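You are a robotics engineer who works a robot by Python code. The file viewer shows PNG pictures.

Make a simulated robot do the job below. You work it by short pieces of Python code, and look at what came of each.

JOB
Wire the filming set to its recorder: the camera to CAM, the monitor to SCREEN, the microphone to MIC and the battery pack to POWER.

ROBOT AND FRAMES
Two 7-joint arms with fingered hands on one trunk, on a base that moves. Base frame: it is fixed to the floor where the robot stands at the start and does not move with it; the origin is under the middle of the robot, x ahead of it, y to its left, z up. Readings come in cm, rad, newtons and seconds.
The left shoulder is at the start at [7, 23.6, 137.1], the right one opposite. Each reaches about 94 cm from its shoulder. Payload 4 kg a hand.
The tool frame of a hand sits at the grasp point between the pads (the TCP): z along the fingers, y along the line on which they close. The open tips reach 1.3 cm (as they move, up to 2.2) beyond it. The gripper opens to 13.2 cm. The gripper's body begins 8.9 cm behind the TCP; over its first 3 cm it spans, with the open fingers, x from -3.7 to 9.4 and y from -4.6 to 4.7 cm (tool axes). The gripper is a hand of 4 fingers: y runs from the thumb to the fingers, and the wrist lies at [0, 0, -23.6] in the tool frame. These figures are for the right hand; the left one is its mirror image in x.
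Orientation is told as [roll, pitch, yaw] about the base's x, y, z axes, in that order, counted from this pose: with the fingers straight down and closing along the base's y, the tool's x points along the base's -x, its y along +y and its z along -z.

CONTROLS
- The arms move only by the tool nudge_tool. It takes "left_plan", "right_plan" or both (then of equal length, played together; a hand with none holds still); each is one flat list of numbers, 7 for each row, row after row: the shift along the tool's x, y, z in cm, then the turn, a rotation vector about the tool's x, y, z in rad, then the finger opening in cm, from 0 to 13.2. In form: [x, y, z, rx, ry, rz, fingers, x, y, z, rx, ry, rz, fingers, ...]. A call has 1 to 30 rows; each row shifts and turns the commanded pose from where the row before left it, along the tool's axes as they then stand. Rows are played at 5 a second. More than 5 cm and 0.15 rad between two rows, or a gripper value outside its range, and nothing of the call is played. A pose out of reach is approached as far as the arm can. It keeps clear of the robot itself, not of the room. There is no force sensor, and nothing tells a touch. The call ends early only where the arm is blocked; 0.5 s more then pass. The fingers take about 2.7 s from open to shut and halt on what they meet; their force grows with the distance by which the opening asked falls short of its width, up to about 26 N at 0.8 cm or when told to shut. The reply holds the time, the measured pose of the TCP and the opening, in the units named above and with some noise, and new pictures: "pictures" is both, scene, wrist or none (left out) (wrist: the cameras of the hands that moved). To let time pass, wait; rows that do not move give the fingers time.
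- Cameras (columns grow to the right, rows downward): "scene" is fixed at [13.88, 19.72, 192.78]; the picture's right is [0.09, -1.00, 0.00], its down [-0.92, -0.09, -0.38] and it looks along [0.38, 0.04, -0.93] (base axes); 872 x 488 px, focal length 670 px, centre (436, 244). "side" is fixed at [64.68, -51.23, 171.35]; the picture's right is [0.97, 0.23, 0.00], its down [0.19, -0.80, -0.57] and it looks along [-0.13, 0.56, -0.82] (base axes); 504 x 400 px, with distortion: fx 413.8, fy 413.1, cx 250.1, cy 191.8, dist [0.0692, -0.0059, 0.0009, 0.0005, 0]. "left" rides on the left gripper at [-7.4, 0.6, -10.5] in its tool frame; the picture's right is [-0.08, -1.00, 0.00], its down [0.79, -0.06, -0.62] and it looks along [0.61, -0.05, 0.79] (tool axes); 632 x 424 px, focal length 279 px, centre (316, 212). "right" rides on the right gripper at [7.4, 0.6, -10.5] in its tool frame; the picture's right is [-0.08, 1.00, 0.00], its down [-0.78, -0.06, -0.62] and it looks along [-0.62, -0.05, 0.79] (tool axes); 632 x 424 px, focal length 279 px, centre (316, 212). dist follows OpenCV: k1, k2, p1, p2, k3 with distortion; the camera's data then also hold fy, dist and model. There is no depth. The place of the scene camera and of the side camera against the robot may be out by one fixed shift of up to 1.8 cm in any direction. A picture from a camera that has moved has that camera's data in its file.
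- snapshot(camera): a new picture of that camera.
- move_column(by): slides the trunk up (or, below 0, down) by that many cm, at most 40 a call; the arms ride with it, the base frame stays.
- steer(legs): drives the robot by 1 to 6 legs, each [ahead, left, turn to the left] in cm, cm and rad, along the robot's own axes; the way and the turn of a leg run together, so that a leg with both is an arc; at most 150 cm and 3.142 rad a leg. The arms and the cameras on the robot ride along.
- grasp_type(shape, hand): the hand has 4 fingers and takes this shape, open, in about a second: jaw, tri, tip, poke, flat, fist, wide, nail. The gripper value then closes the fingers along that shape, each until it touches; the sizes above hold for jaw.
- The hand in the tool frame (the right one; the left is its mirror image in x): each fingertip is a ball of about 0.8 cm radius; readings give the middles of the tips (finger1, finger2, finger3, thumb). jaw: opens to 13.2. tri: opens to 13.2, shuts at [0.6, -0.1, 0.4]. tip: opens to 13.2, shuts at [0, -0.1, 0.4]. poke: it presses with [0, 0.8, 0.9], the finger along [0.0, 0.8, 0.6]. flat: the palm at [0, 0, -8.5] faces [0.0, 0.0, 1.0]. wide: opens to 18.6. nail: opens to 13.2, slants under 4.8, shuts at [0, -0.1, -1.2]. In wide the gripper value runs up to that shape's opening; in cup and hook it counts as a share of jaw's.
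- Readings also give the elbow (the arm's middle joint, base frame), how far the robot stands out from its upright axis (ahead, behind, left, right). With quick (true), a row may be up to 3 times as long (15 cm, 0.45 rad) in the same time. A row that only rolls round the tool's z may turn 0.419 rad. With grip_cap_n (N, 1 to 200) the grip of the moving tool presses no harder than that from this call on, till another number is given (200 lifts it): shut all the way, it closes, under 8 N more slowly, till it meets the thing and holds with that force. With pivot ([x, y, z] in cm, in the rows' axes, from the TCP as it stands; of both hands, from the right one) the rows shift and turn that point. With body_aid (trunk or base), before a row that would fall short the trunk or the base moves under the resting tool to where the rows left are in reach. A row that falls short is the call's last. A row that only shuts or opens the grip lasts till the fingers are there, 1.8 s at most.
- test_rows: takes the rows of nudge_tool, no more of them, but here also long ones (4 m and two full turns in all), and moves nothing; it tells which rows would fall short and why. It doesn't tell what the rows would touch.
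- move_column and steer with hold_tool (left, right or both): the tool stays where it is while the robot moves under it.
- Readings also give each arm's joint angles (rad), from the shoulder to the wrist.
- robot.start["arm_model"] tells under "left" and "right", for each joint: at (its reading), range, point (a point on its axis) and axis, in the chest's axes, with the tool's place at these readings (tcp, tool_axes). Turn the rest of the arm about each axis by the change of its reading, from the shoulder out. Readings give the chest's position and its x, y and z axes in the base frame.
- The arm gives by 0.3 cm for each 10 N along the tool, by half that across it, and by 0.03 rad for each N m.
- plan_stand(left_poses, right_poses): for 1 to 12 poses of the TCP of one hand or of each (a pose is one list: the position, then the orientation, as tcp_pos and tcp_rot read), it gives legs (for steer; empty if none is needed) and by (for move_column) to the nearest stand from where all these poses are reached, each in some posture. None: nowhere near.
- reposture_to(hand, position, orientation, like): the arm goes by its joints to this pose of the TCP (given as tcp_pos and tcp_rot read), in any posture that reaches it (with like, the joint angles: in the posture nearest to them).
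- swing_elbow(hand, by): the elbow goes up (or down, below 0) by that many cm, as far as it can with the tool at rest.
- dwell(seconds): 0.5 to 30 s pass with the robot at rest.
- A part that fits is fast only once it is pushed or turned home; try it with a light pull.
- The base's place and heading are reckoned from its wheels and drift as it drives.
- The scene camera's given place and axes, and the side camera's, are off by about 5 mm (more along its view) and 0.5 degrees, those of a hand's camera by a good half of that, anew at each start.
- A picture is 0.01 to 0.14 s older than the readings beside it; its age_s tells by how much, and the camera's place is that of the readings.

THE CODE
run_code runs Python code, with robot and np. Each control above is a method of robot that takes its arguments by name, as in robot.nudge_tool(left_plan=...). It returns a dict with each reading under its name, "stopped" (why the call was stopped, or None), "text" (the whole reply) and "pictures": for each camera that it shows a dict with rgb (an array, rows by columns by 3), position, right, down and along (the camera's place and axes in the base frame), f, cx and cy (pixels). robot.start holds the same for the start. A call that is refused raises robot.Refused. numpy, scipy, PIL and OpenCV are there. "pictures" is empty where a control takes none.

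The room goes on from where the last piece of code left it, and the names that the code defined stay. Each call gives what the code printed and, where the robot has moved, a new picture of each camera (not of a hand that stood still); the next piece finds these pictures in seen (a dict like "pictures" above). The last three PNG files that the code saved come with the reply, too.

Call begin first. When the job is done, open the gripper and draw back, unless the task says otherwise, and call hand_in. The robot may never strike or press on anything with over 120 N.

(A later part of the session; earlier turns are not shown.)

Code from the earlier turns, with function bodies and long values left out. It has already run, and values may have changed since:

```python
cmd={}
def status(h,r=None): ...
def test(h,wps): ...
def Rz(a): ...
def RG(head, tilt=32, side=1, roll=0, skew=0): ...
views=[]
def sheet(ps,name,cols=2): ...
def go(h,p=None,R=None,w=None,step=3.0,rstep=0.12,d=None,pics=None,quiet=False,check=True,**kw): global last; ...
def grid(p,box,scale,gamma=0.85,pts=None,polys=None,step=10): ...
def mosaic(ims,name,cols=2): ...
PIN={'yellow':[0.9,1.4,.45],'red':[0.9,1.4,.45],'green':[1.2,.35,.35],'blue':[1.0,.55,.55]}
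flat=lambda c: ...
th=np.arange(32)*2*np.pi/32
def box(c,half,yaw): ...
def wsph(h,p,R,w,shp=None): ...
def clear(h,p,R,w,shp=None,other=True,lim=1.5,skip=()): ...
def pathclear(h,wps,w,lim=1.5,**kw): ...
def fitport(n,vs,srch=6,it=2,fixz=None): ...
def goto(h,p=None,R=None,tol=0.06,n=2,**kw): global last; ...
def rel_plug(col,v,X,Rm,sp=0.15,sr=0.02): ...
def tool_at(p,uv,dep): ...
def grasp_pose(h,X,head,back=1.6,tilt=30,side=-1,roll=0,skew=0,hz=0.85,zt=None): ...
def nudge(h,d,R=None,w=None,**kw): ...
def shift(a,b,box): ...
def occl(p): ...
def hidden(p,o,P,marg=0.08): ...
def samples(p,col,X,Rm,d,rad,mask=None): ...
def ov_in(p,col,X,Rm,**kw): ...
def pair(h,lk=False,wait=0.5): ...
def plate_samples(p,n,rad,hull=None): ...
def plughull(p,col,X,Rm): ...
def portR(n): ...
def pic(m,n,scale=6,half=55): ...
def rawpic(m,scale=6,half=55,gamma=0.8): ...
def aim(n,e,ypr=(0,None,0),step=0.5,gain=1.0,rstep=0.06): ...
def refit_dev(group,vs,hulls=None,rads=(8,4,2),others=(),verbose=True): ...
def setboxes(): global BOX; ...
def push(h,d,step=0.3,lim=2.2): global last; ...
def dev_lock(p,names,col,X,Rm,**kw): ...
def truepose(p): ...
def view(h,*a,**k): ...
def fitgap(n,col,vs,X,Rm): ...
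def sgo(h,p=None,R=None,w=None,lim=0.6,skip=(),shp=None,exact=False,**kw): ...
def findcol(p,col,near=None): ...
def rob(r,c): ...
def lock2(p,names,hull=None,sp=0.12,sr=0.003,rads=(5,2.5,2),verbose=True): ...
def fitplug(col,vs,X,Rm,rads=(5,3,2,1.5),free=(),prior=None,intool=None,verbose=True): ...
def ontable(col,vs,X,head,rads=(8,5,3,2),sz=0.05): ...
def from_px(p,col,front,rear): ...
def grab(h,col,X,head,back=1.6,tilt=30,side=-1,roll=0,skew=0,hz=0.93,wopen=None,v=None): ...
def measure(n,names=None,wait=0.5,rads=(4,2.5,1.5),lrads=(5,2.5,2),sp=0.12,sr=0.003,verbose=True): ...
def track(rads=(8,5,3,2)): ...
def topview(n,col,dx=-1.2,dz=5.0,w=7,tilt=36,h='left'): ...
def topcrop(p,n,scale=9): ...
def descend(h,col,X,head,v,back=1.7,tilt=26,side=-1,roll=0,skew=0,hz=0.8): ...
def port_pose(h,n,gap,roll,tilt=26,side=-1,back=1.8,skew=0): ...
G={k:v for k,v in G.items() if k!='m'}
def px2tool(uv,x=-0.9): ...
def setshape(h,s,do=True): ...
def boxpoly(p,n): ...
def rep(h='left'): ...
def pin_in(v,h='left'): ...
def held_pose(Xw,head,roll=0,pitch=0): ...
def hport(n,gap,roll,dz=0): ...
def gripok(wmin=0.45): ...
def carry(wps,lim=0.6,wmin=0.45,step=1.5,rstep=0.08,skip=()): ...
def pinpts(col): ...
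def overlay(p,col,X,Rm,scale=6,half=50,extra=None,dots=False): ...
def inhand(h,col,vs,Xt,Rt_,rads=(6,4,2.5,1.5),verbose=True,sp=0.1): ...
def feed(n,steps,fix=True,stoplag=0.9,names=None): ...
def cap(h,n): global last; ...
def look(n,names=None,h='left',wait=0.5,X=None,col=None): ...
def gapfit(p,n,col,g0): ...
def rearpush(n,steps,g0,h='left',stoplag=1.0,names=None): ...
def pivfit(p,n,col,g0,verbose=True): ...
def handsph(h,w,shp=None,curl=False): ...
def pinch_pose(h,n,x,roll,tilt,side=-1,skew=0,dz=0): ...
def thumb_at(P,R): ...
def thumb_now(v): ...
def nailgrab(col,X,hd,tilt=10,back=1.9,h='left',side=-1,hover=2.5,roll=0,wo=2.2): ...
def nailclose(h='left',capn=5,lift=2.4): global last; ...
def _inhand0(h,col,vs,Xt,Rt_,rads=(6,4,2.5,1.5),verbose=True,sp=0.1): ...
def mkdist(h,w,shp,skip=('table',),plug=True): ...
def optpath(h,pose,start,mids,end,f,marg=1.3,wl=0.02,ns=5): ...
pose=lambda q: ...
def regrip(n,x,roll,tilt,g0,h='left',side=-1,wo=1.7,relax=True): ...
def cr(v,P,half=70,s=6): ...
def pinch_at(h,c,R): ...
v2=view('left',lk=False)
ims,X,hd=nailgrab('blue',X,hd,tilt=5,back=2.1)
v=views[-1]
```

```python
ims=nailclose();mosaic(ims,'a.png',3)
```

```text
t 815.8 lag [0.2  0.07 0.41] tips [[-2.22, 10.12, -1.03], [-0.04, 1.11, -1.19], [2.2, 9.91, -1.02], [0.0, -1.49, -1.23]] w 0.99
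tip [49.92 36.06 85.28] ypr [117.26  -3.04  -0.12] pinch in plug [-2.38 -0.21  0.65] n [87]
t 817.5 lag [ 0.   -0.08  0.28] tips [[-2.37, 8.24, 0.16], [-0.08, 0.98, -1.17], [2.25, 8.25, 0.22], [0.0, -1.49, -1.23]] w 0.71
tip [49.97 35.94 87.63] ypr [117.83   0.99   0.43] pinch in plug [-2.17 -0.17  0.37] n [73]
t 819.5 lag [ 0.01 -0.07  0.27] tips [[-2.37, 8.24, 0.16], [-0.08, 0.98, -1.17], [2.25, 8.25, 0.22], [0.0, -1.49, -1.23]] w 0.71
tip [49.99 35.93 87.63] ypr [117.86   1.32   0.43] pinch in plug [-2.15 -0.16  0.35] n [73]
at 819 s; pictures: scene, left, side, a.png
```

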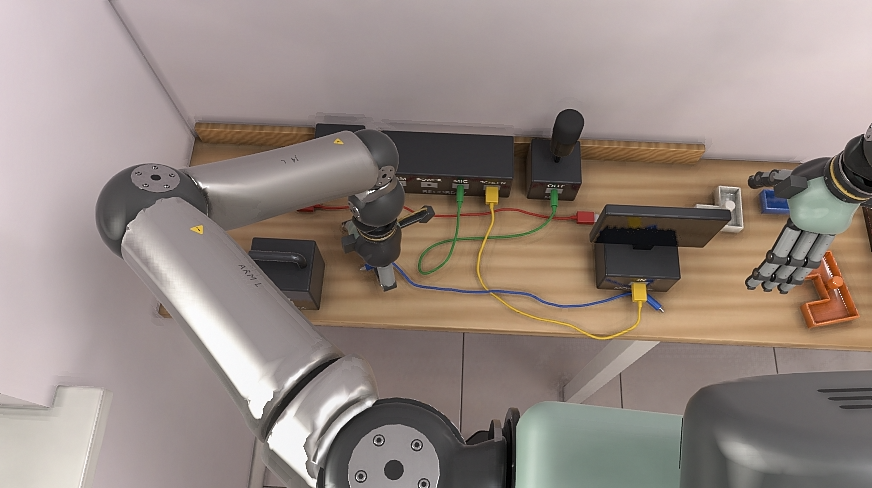

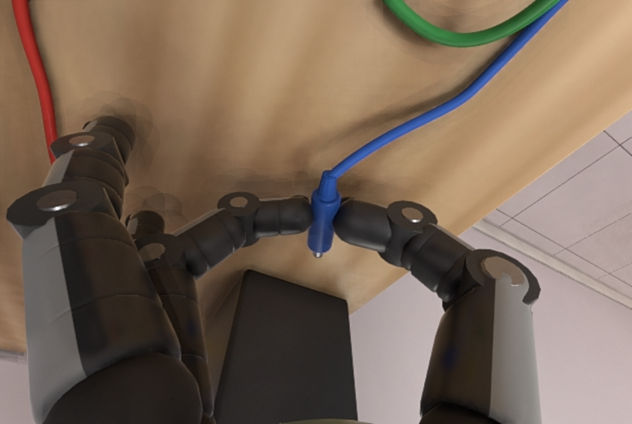

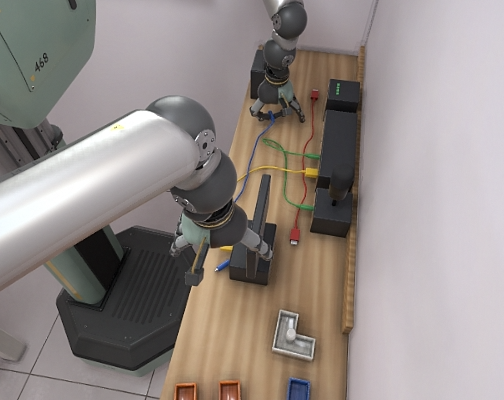

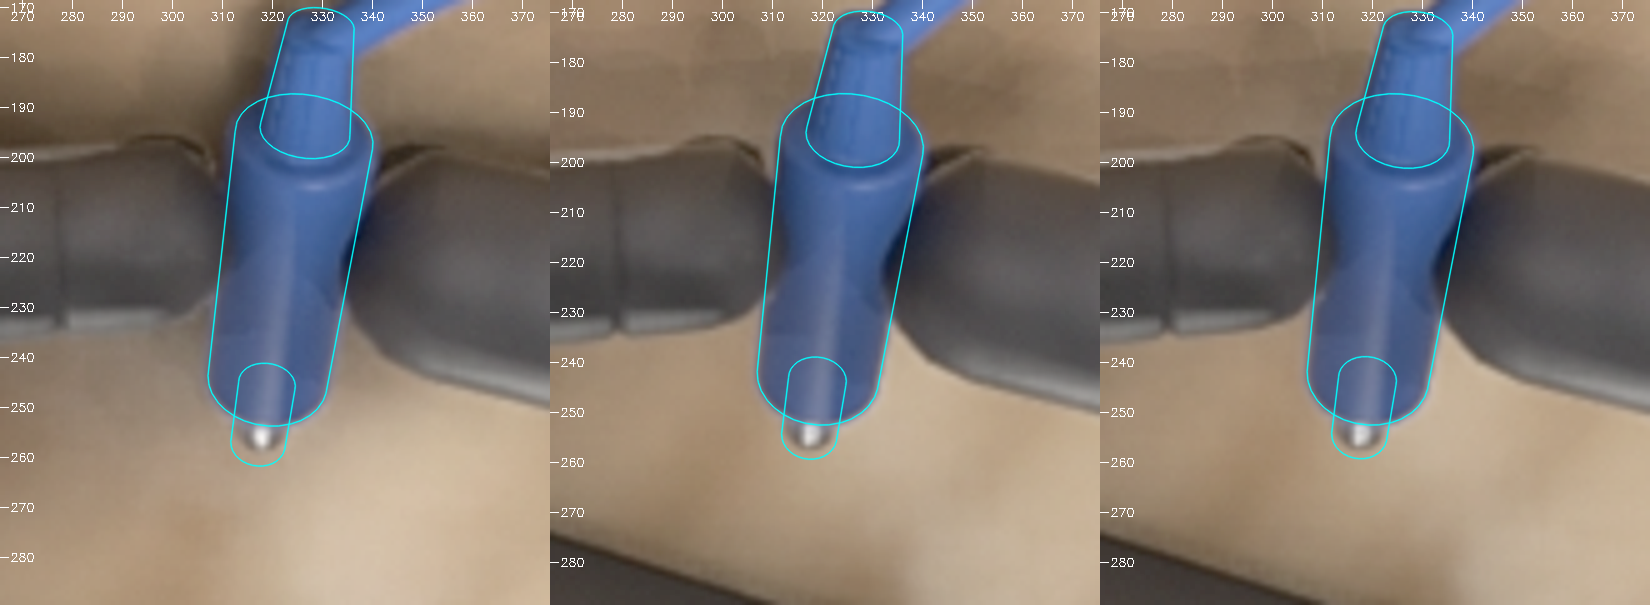

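```python
def pinpts(col):
    l,w,t=PIN[col]
    if flat(col): return np.array([[x,y,z] for x in(0,l) for y in(-w/2,w/2) for z in(-t/2,t/2)])
    r=w/2;n=r if col=='green' else 0.2
    return np.vstack([np.c_[np.full(32,x),q*np.cos(th),q*np.sin(th)] for x,q in[(0,r)]+[(l-n+n*np.sin(a),r-n+n*np.cos(a)) for a in np.linspace(0,1.5,6)]])
G['ref']=(G['X'].copy(),G['R'].copy());G['sig']=(0.5,0.04);G['names']=['POW','CAM']
wps=[held_pose((52,35,93),105),held_pose((57.5,39,97.5),88,8),held_pose((58.5,49,97.5),85,8),held_pose((58.5,58,97.5),85,8)]
print(pathclear('left',wps,0.8,shp='curl'));test('left',wps)
ps=carry(wps,step=1.2,skip=('table',))
```

```text
[(0.12, 'table', 'f1'), (0.52, 'table', 'f3')]
4 every row is in reach
left fingertips at the last pose, as now bent (base frame): [[66.6, 53.0, 97.9], [59.5, 55.8, 98.3], [67.0, 57.6, 98.3], [57.0, 56.0, 98.1]]
tip [51.72 35.79 93.29] ypr [105.92  -0.71  -0.  ] d [0.   0.03 0.01] n [82]
   w 0.71 t 820.8
tip [57.54 39.9  97.77] ypr [88.21 -0.02 -7.96] d [ 0.    0.   -0.01] n [75]
   w 0.71 t 823.0
tip [58.5  49.69 97.62] ypr [84.85 -0.02 -7.99] d [ 0.01  0.02 -0.04] n [73]
   w 0.66 t 825.9
tip [58.57 58.91 97.63] ypr [84.91 -0.08 -8.03] d [ 0.    0.02 -0.03] n [75]
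   w 0.66 t 828.0
at 828 s; pictures: scene, left, side
```

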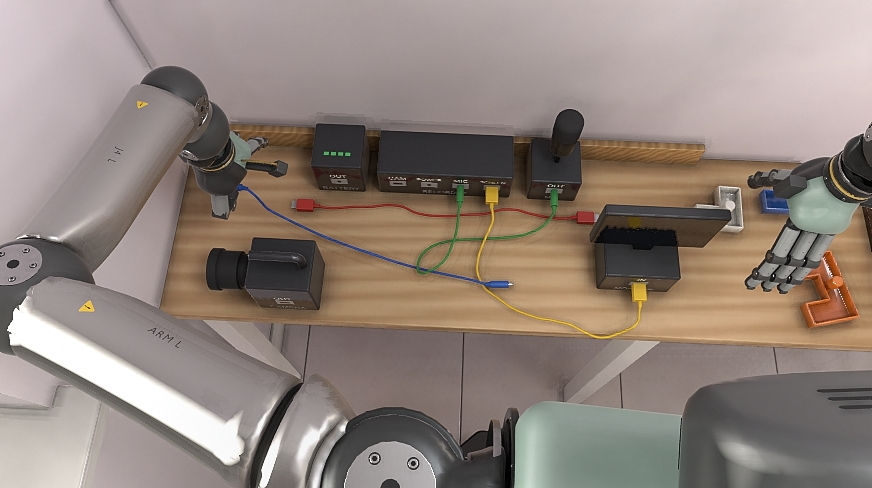

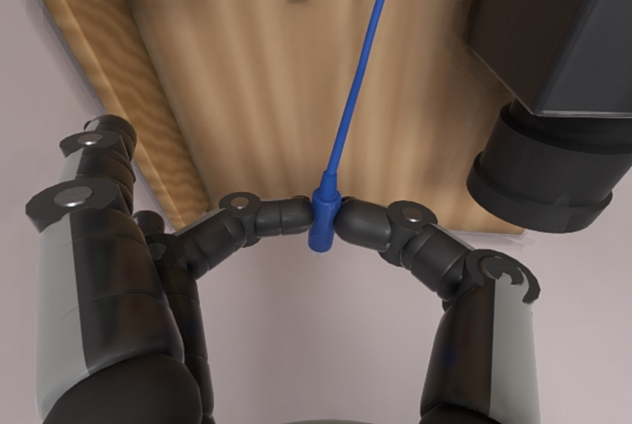

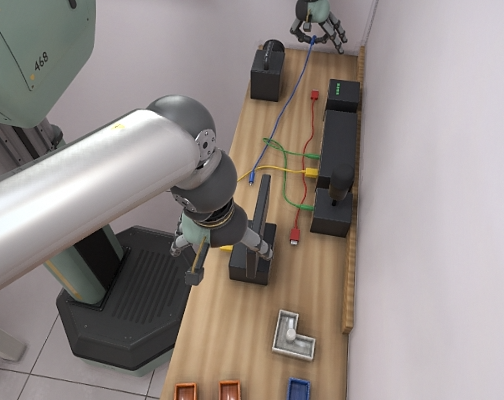

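```python
status('left')
wps=[held_pose((59.5,51,97.5),60,10),held_pose((60,42,96),30,18),held_pose((60,33,93.5),8,30),hport('POW',3.0,38,0.3)]
print(pathclear('left',wps,0.8,shp='curl'),clear('left',*hport('POW',0.3,38),0.7,shp='curl'));test('left',wps)
ps=carry(wps,step=1.2,skip=('table',));m=measure('POW');mosaic([pic(m,'POW'),rawpic(m)],'b.png')
```

```text
left t 828.0 pos [58.73 56.14 96.98] rot [0.145, 0.105, -1.642] w 0.66 err [0.1  0.11 0.19] rerr [-0.1 -0.  -0.2] elb [27.09, 55.98, 137.27] q [1.677, 1.314, -2.009, 1.527, -1.107, -0.084, 1.712]  
[] [(0.01, 'rec', 'f3')]
5 every row is in reach
left fingertips at the last pose, as now bent (base frame): [[59.5, 18.4, 93.7], [61.3, 25.1, 90.4], [64.0, 18.9, 94.0], [61.2, 27.2, 89.0]]
tip [60.05 51.69 97.72] ypr [ 59.75   0.15 -10.05] d [ 0.02  0.03 -0.05] n [76]
   w 0.66 t 830.2
tip [60.76 42.37 96.28] ypr [ 29.17  -0.67 -18.12] d [-0.06 -0.02 -0.  ] n [67]
   w 0.66 t 832.2
tip [61.02 33.23 93.78] ypr [  7.97   0.16 -29.91] d [-0.01  0.03 -0.03] n [67]
   w 0.65 t 834.3
tip [64.13 25.87 89.29] ypr [  2.2   -0.42 -37.89] d [-0.04  0.    0.  ] n [65]
   w 0.65 t 836.4
  lock {'POW': 44, 'CAM': 27} dv [-0.01 -0.04 -0.  ] [-0.01  0.07 -0.04] med 0.11
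t 836.9 tip [-2.13 -0.06  0.57] front [-3.06 -0.06  0.56] ypr [  0.   -0.8 -37.8] pinch in plug [-2.07 -0.17  0.28] n 64 w 0.65 lag [ 0.09 -0.02  0.28]
at 837 s; pictures: scene, left, side, b.png
```

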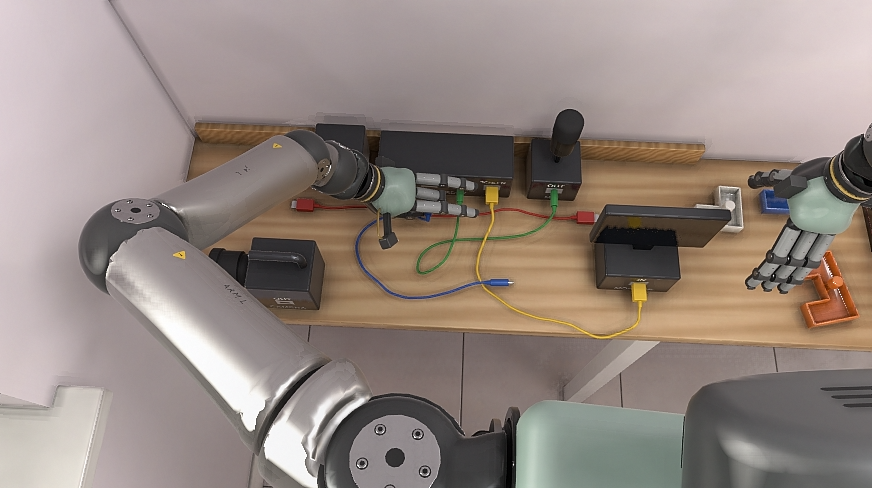

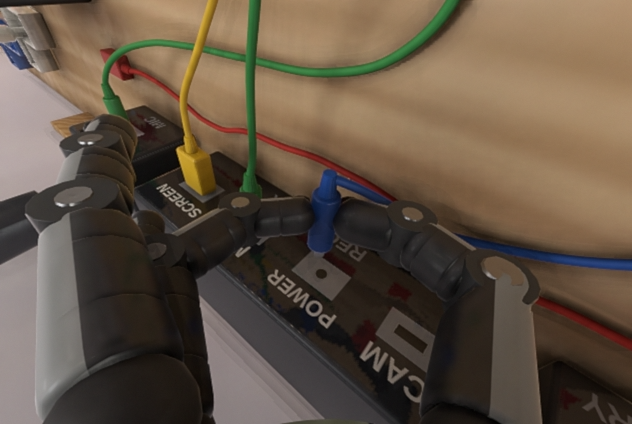

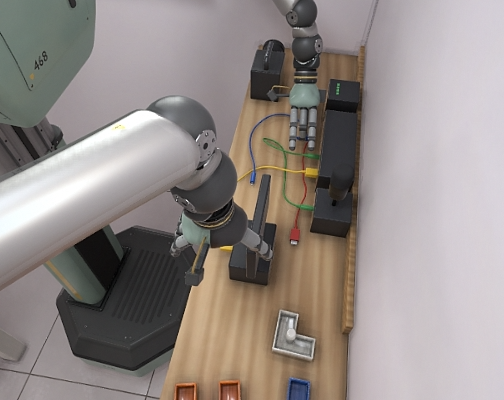

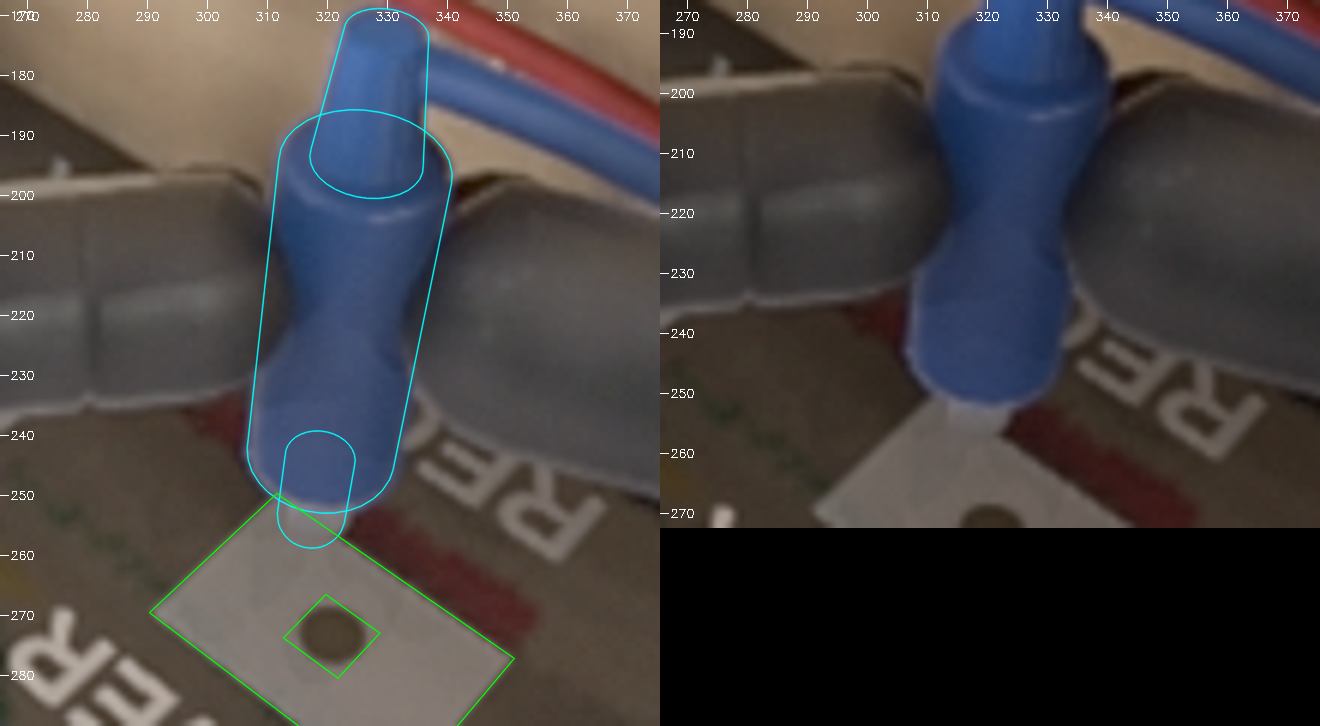

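```python
go('left',*hport('POW',2.3,41,0.1),step=0.6,rstep=0.04,quiet=True);m=measure('POW')
aim('POW',(-0.45,0,0),ypr=(0,0,0));m=measure('POW');i0=pic(m,'POW');print(clear('left',cmd['left'][0]+[1.1,0,0],cmd['left'][1],0.7,shp='curl'))
mosaic([i0,grid(m['p'],(285,220,355,290),9,gamma=0.6)],'a.png',2)
```

```text
lock {'POW': 44, 'CAM': 22} dv [-0.03 -0.01  0.05] [ 0.08  0.09 -0.08] med 0.14
t 838.2 tip [-1.34  0.02  0.16] front [-2.27  0.01  0.18] ypr [  0.4   1.3 -41. ] pinch in plug [-2.08 -0.19  0.31] n 64 w 0.65 lag [ 0.1  -0.08  0.15]
  lock {'POW': 36, 'CAM': 17} dv [ 0.03 -0.09  0.11] [ 0.02  0.05 -0.01] med 0.13
t 839.6 tip [-0.5  -0.02  0.11] front [-1.43 -0.02  0.11] ypr [  0.1  -0.2 -40.9] pinch in plug [-2.03 -0.18  0.28] n 61 w 0.65 lag [0.04 0.05 0.13]
[(0.18, 'rec', 'f3'), (0.98, 'rec', 'palm'), (1.21, 'table', 'th'), (1.37, 'bat', 'palm'), (1.4, 'rec', 'th')]
at 840 s; pictures: scene, left, side, a.png
```

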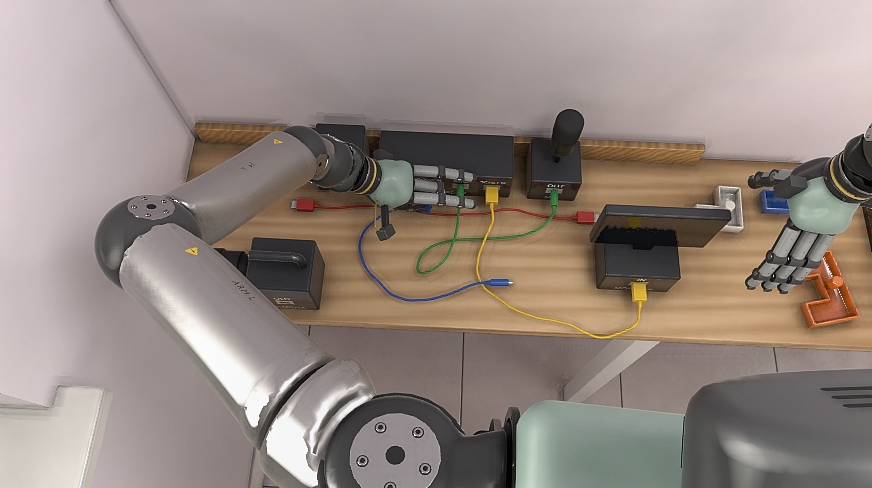

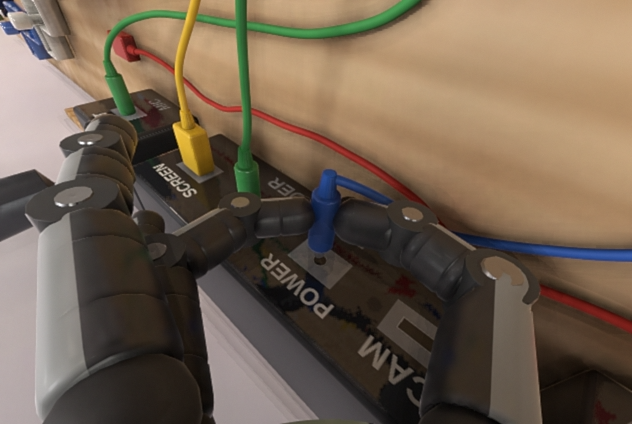

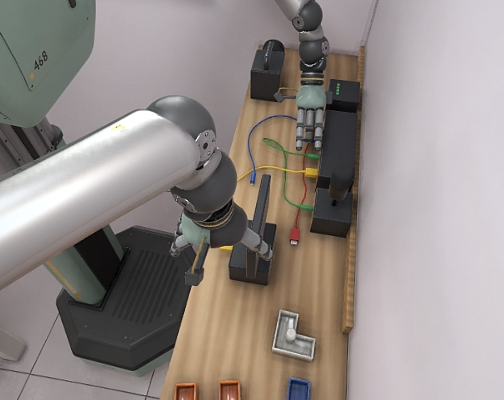

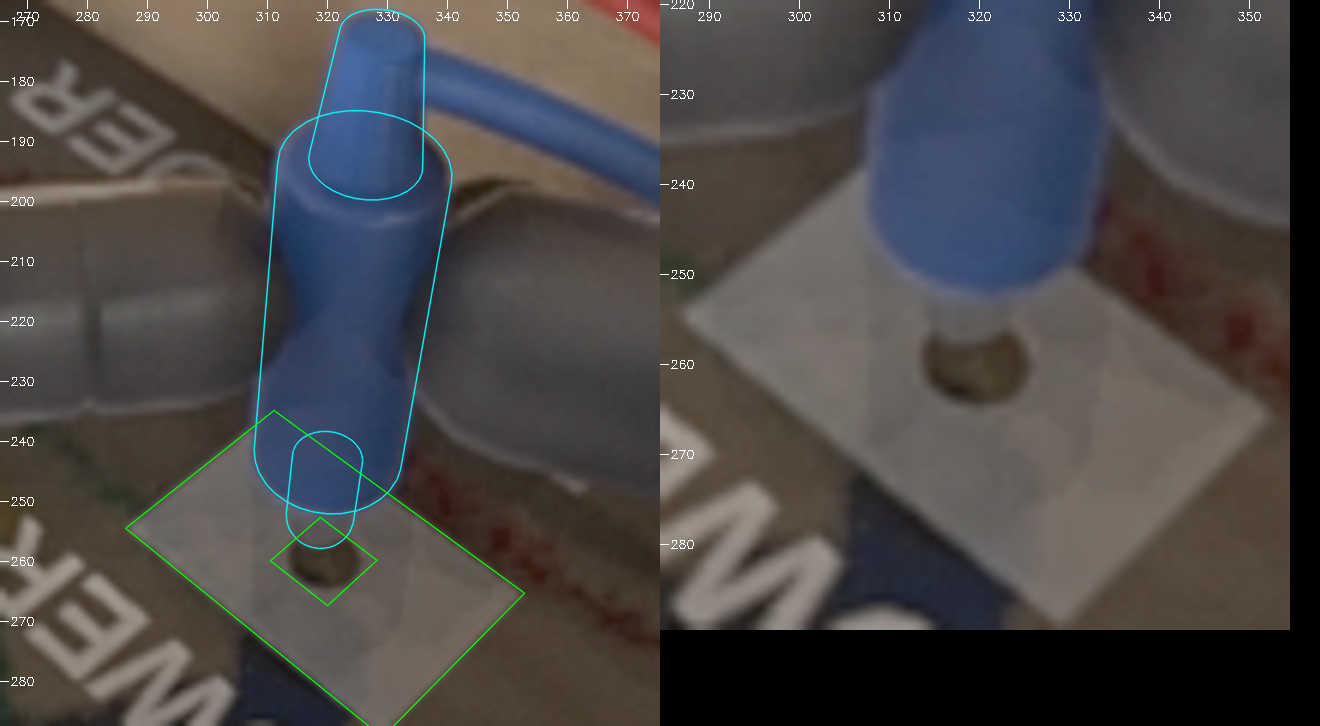

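```python
G['sig']=(0.8,0.06)
ims=feed('POW',[0.2,0.2,0.2,0.2],stoplag=0.3);mosaic(ims,'a.png')
```

```text
t 840.9 tip [-0.28  0.01  0.01] front [-1.21  0.02  0.02] ypr [-0.2  0.2] inhand [ 1.89 -0.22 -0.65] w 0.65 lag [-0.08  0.03  0.2 ] dv [-0.02  0.02  0.08]
t 842.7 tip [-0.2   0.07  0.08] front [-1.13  0.05  0.07] ypr [ 1.  -0.8] inhand [ 1.84 -0.24 -0.74] w 0.66 lag [ 0.02 -0.09  0.29] dv [0.04 0.01 0.08]
t 843.7 tip [-0.03  0.04  0.04] front [-0.96  0.01  0.03] ypr [ 1.9 -0.8] inhand [ 1.83 -0.26 -0.74] w 0.66 lag [-0.05 -0.02  0.28] dv [ 0.02 -0.02  0.11]
t 844.9 tip [0.09 0.03 0.03] front [-0.84  0.    0.01] ypr [ 1.9 -1.4] inhand [ 1.83 -0.25 -0.73] w 0.66 lag [-0.04 -0.15  0.2 ] dv [-0.05  0.02  0.06]
at 845 s; pictures: scene, left, side, a.png
```

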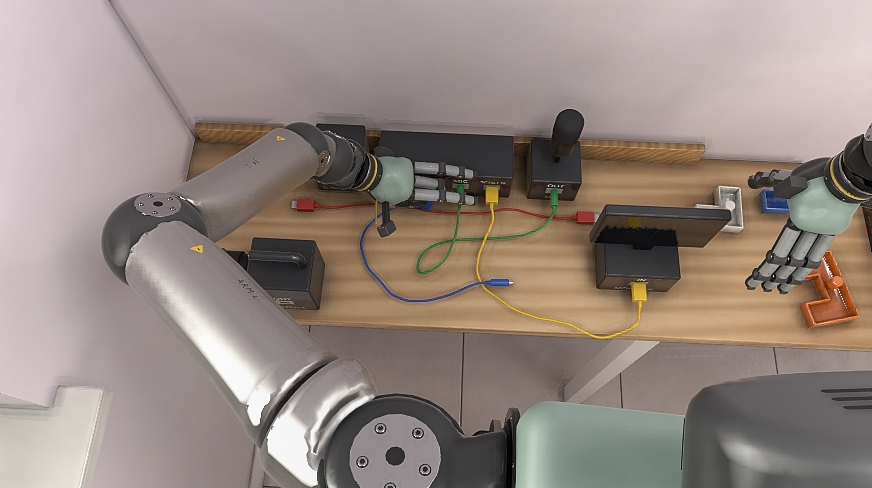

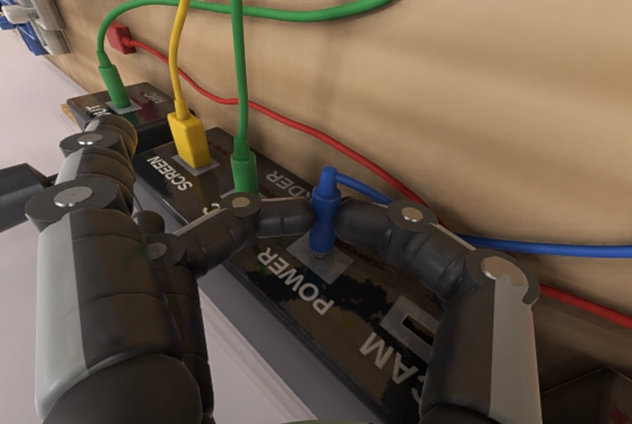

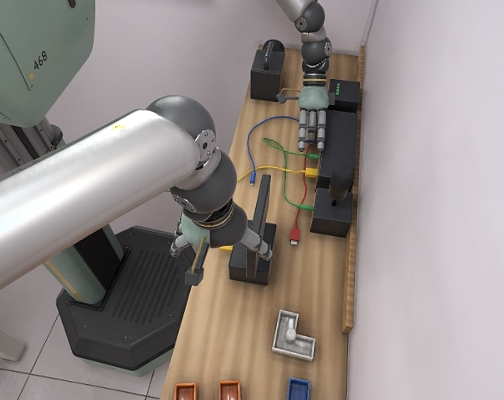

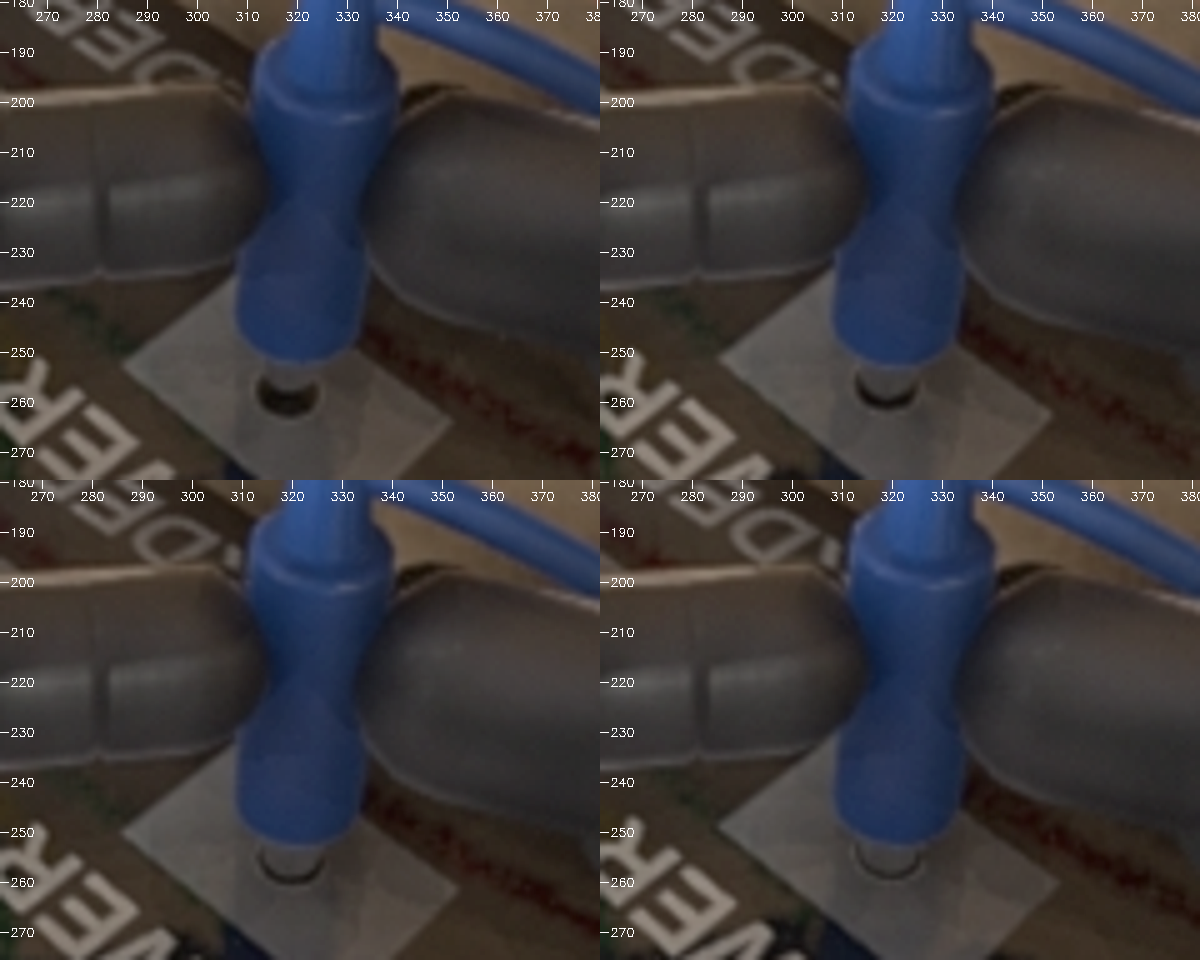

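```python
ims=feed('POW',[0.2],stoplag=0.3)
cap('left',10);G['sig']=(1.5,0.15)
ims+=feed('POW',[0.2,0.2,0.2,0.2],stoplag=0.42);mosaic(ims,'a.png',3);rep()
```

```text
t 845.9 tip [ 0.15  0.   -0.01] front [-0.78 -0.02 -0.05] ypr [ 1.1 -2.5] inhand [ 1.66 -0.2  -0.72] w 0.62 lag [ 0.02 -0.03  0.05] dv [-0.02  0.01  0.02]
t 847.5 tip [0.16 0.02 0.  ] front [-0.77 -0.01 -0.04] ypr [ 2.3 -2.6] inhand [ 1.64 -0.21 -0.71] w 0.48 lag [-0.14 -0.03  0.08] dv [-0.02  0.    0.02]
t 848.5 tip [ 0.18  0.03 -0.02] front [-0.75 -0.01 -0.07] ypr [ 2.6 -3.5] inhand [ 1.59 -0.19 -0.77] w 0.48 lag [-0.36 -0.02  0.24] dv [-0.03  0.03  0.05]
t 849.7 tip [ 0.2   0.01 -0.02] front [-0.73 -0.03 -0.09] ypr [ 2.5 -4.1] inhand [ 1.51 -0.18 -0.77] w 0.48 lag [-0.43 -0.1   0.11] dv [ 0.02 -0.05  0.05]
t 849.7 lag [-0.42 -0.12  0.11] tips [[-2.29, 7.81, 0.27], [-0.02, 0.93, -1.11], [2.37, 7.85, 0.29], [0.0, -1.41, -1.33]] w 0.48
at 850 s; pictures: scene, left, side, a.png
```

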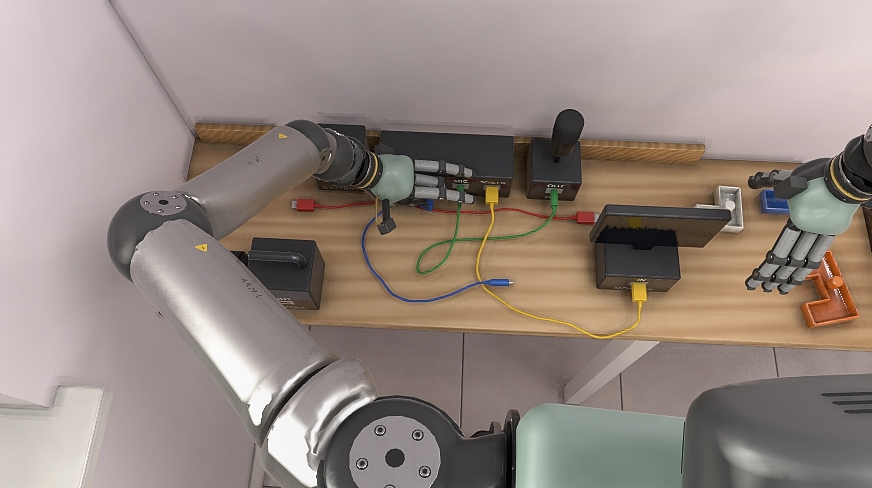

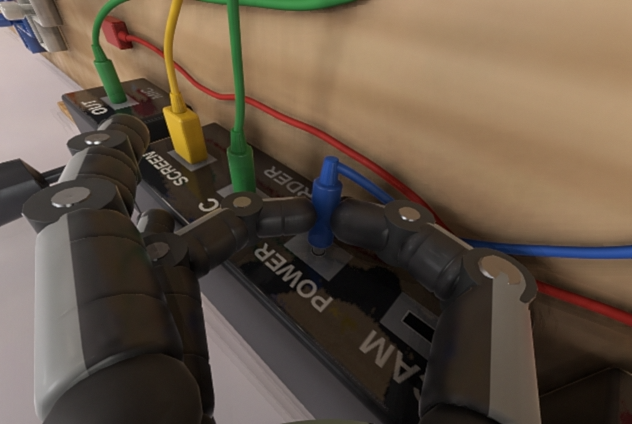

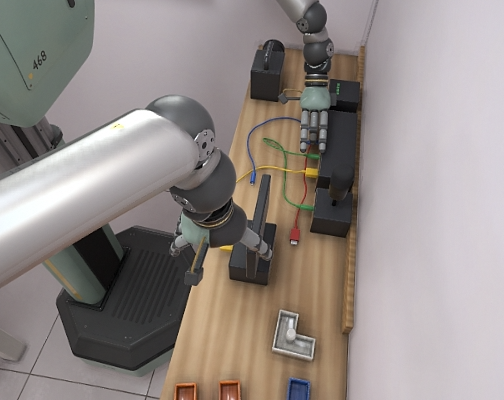

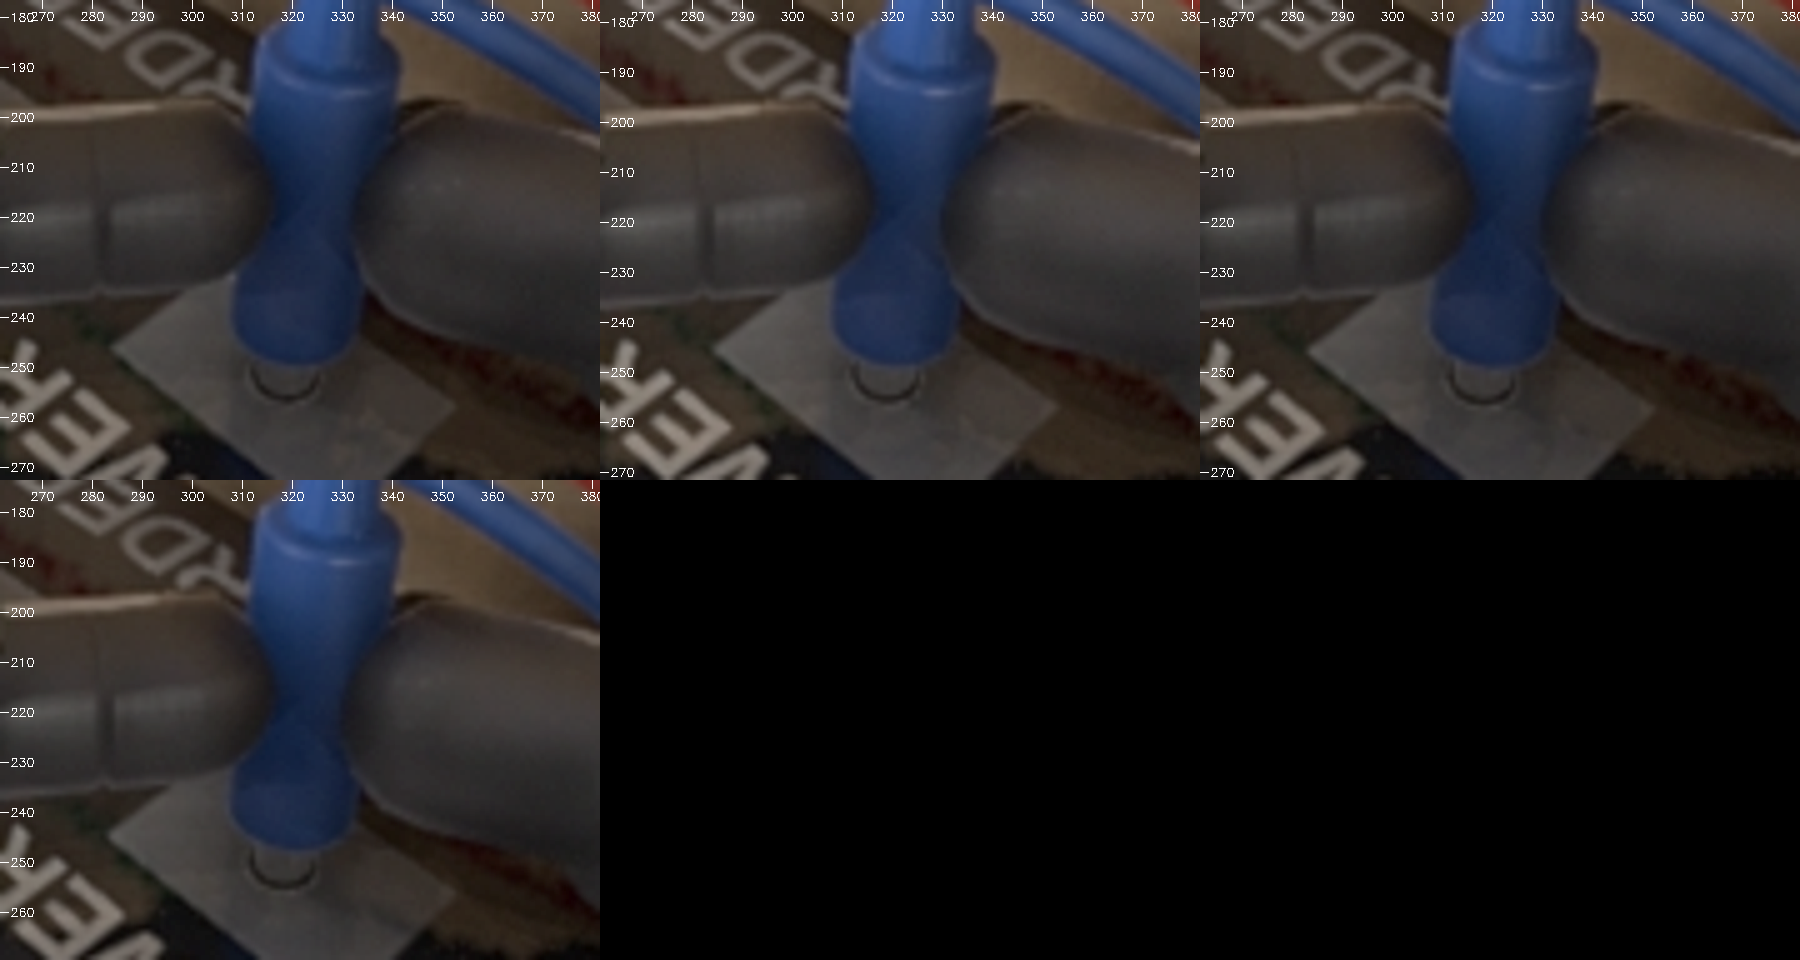

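```python
Rp=portR('POW')
push('left',Rp@[-0.42,0,0]);G['ref']=(G['X'].copy(),G['R'].copy());G['sig']=(2,0.15)
m=measure('POW');i0=pic(m,'POW')
aim('POW',(m['e'][0],0,0),ypr=(-0.5,0.7,0),rstep=0.03);m=measure('POW');i1=pic(m,'POW')
mosaic([i0,i1],'a.png')
```

```text
lock {'POW': 25, 'CAM': 17} dv [-0.01 -0.06 -0.12] [-0.03  0.04 -0.04] med 0.06
t 851.0 tip [0.2  0.04 0.  ] front [-0.73 -0.01 -0.06] ypr [  2.9  -3.8 -41. ] pinch in plug [-1.64 -0.17  0.36] n 61 w 0.46 lag [-0.1  -0.02  0.19]
  lock {'POW': 20, 'CAM': 15} dv [-0.02  0.02  0.02] [ 0.01 -0.   -0.03] med 0.06
t 852.6 tip [ 0.23 -0.01 -0.01] front [-0.7 -0.   0. ] ypr [ -0.5   0.5 -40.9] pinch in plug [-1.63 -0.16  0.38] n 57 w 0.43 lag [0.01 0.01 0.21]
at 853 s; pictures: scene, left, side, a.png
```

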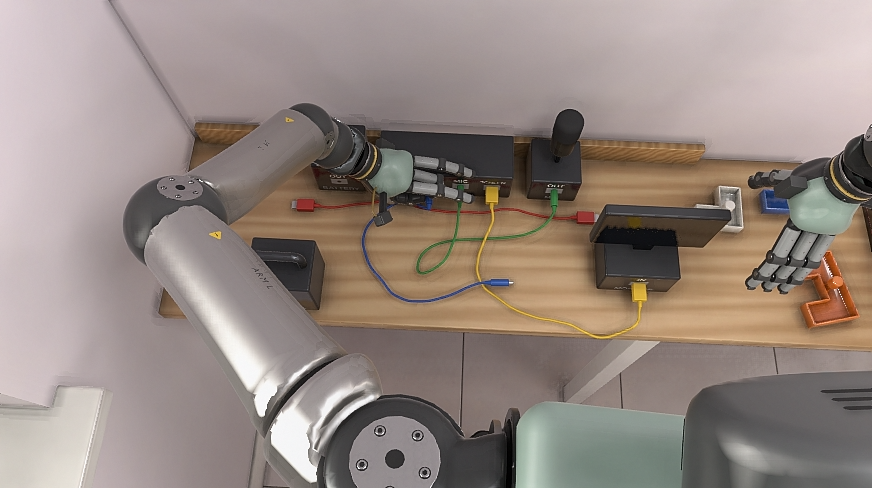

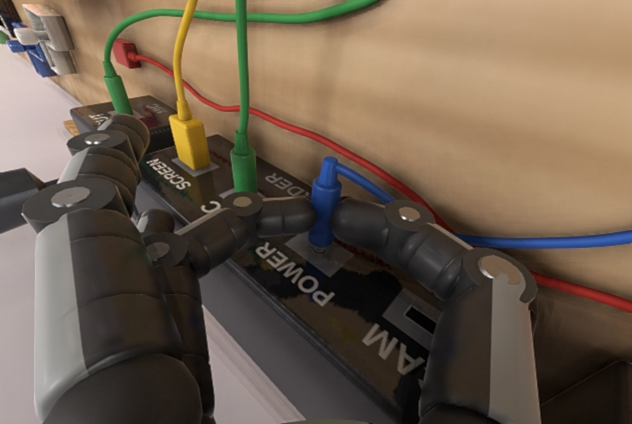

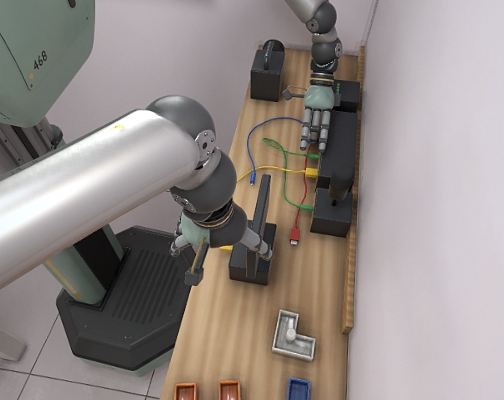

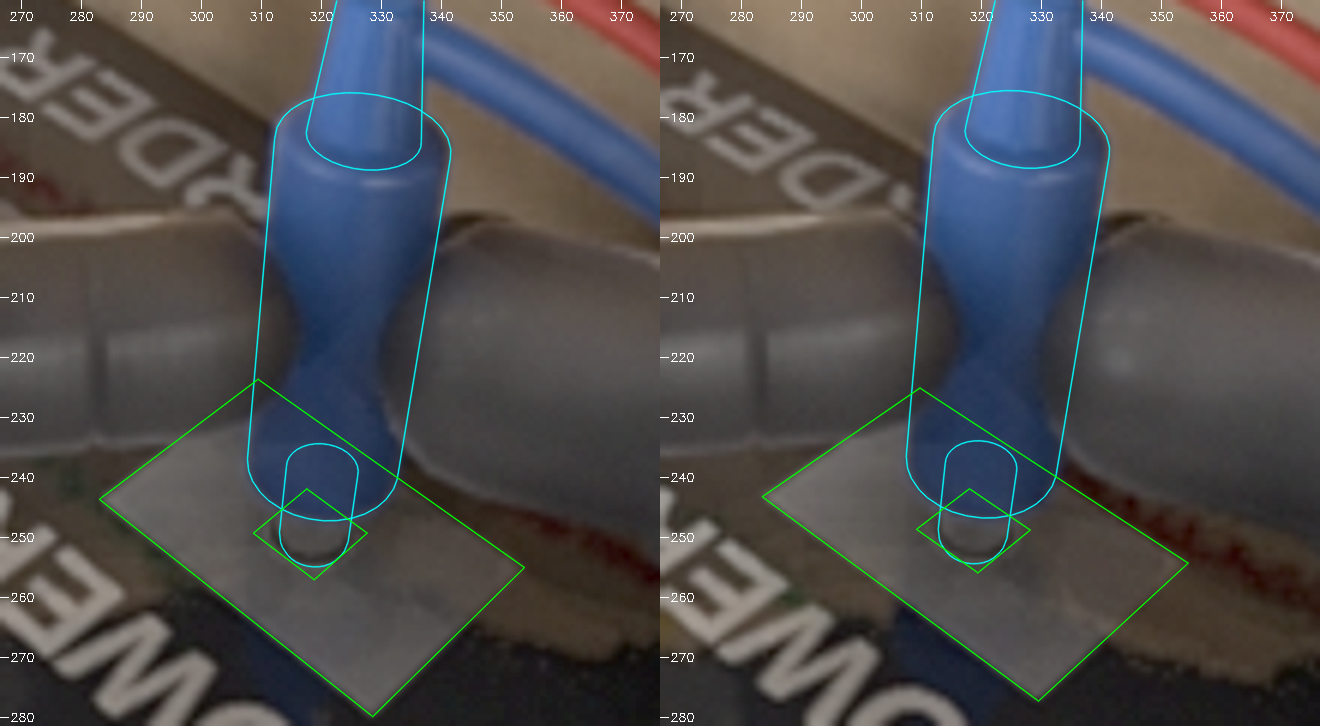

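```python
print(clear('left',cmd['left'][0]+[0.5,0,0],cmd['left'][1],0.5,shp='curl'))
G['ref']=(G['X'].copy(),G['R'].copy());G['sig']=(1.5,0.1)
ims=feed('POW',[0.15,0.15,0.15],stoplag=0.38);mosaic(ims,'a.png',3);rep()
```

```text
[(0.05, 'rec', 'f3'), (0.5, 'rec', 'palm'), (0.56, 'rec', 'th'), (0.85, 'rec', 'f2'), (0.88, 'bat', 'palm'), (1.31, 'table', 'th')]
t 853.5 tip [ 0.27 -0.1  -0.07] front [-0.66 -0.09 -0.06] ypr [-1.   0.5] inhand [ 1.54 -0.17 -0.64] w 0.43 lag [-0.1  -0.03  0.17] dv [-0.   -0.08 -0.07]
t 854.3 tip [ 0.26 -0.02  0.04] front [-0.67 -0.03  0.03] ypr [ 0.3 -0.5] inhand [ 1.52 -0.18 -0.74] w 0.43 lag [-0.24 -0.05  0.13] dv [ 0.   -0.08 -0.08]
t 855.5 tip [ 0.31 -0.02  0.02] front [-0.62 -0.03  0.02] ypr [ 0.  -0.5] inhand [ 1.48 -0.17 -0.73] w 0.43 lag [-0.34  0.01  0.04] dv [ 0.   -0.01  0.03]
t 855.5 lag [-0.34 -0.    0.04] tips [[-2.29, 7.81, 0.27], [-0.02, 0.93, -1.11], [2.37, 7.85, 0.29], [0.0, -1.41, -1.33]] w 0.43
at 855 s; pictures: scene, side, a.png
```

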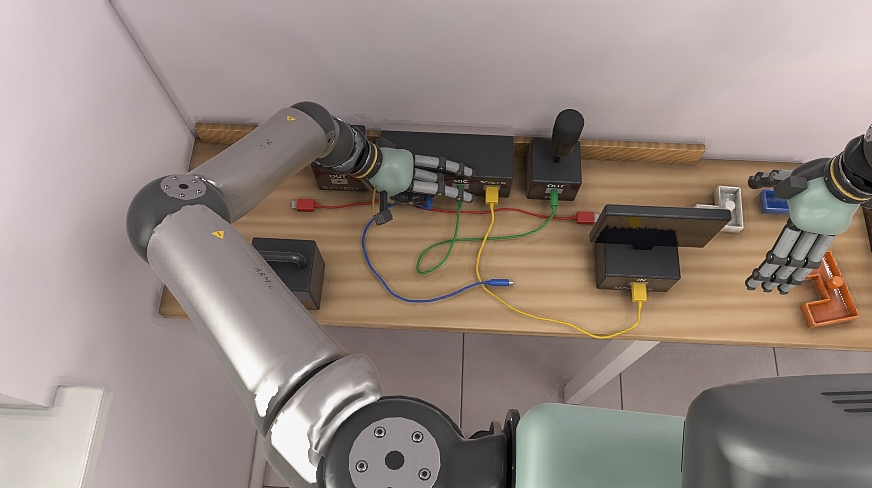

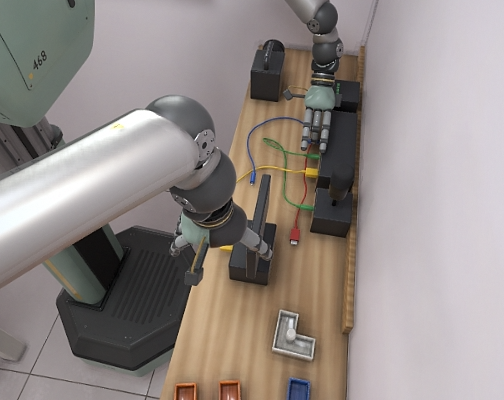

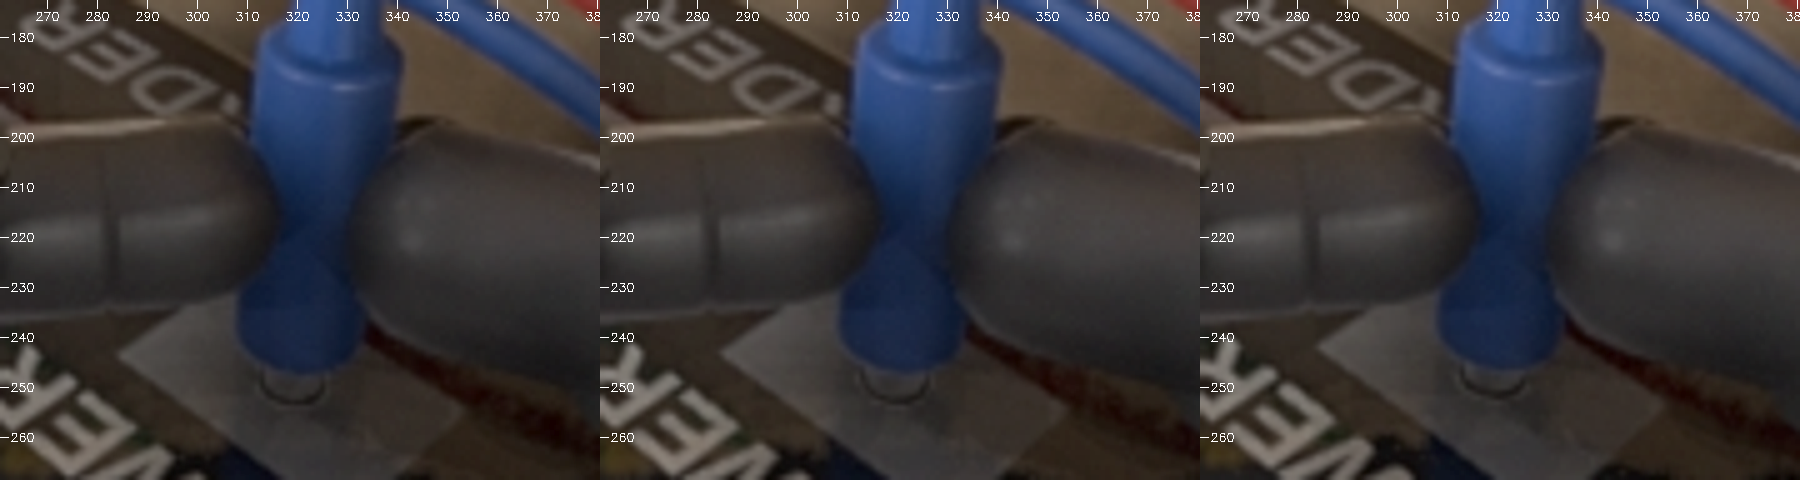

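```python
push('left',-0.05*cmd['left'][1][:,2])
ims=feed('POW',[0.12,0.12,0.12],stoplag=0.6);mosaic(ims,'a.png',3);rep()
```

```text
t 856.8 tip [ 0.36 -0.04  0.  ] front [-0.57 -0.04 -0.  ] ypr [-0.2 -0.1] inhand [ 1.43 -0.16 -0.68] w 0.43 lag [-0.37  0.03  0.19] dv [ 0.11 -0.01  0.02]
t 857.8 tip [ 0.41 -0.14 -0.16] front [-0.52 -0.11 -0.13] ypr [-2.   2.1] inhand [ 1.32 -0.17 -0.52] w 0.45 lag [-0.39  0.07  0.15] dv [-0.   -0.03 -0.08]
t 858.7 tip [ 0.48 -0.1  -0.1 ] front [-0.45 -0.08 -0.09] ypr [-1.2  0.6] inhand [ 1.21 -0.15 -0.6 ] w 0.45 lag [-0.36 -0.09  0.21] dv [ 0.   -0.06  0.01]
t 858.7 lag [-0.35 -0.1   0.21] tips [[-2.29, 7.81, 0.27], [-0.02, 0.93, -1.11], [2.37, 7.85, 0.29], [0.01, -1.41, -1.17]] w 0.45
at 859 s; pictures: scene, left, side, a.png
```

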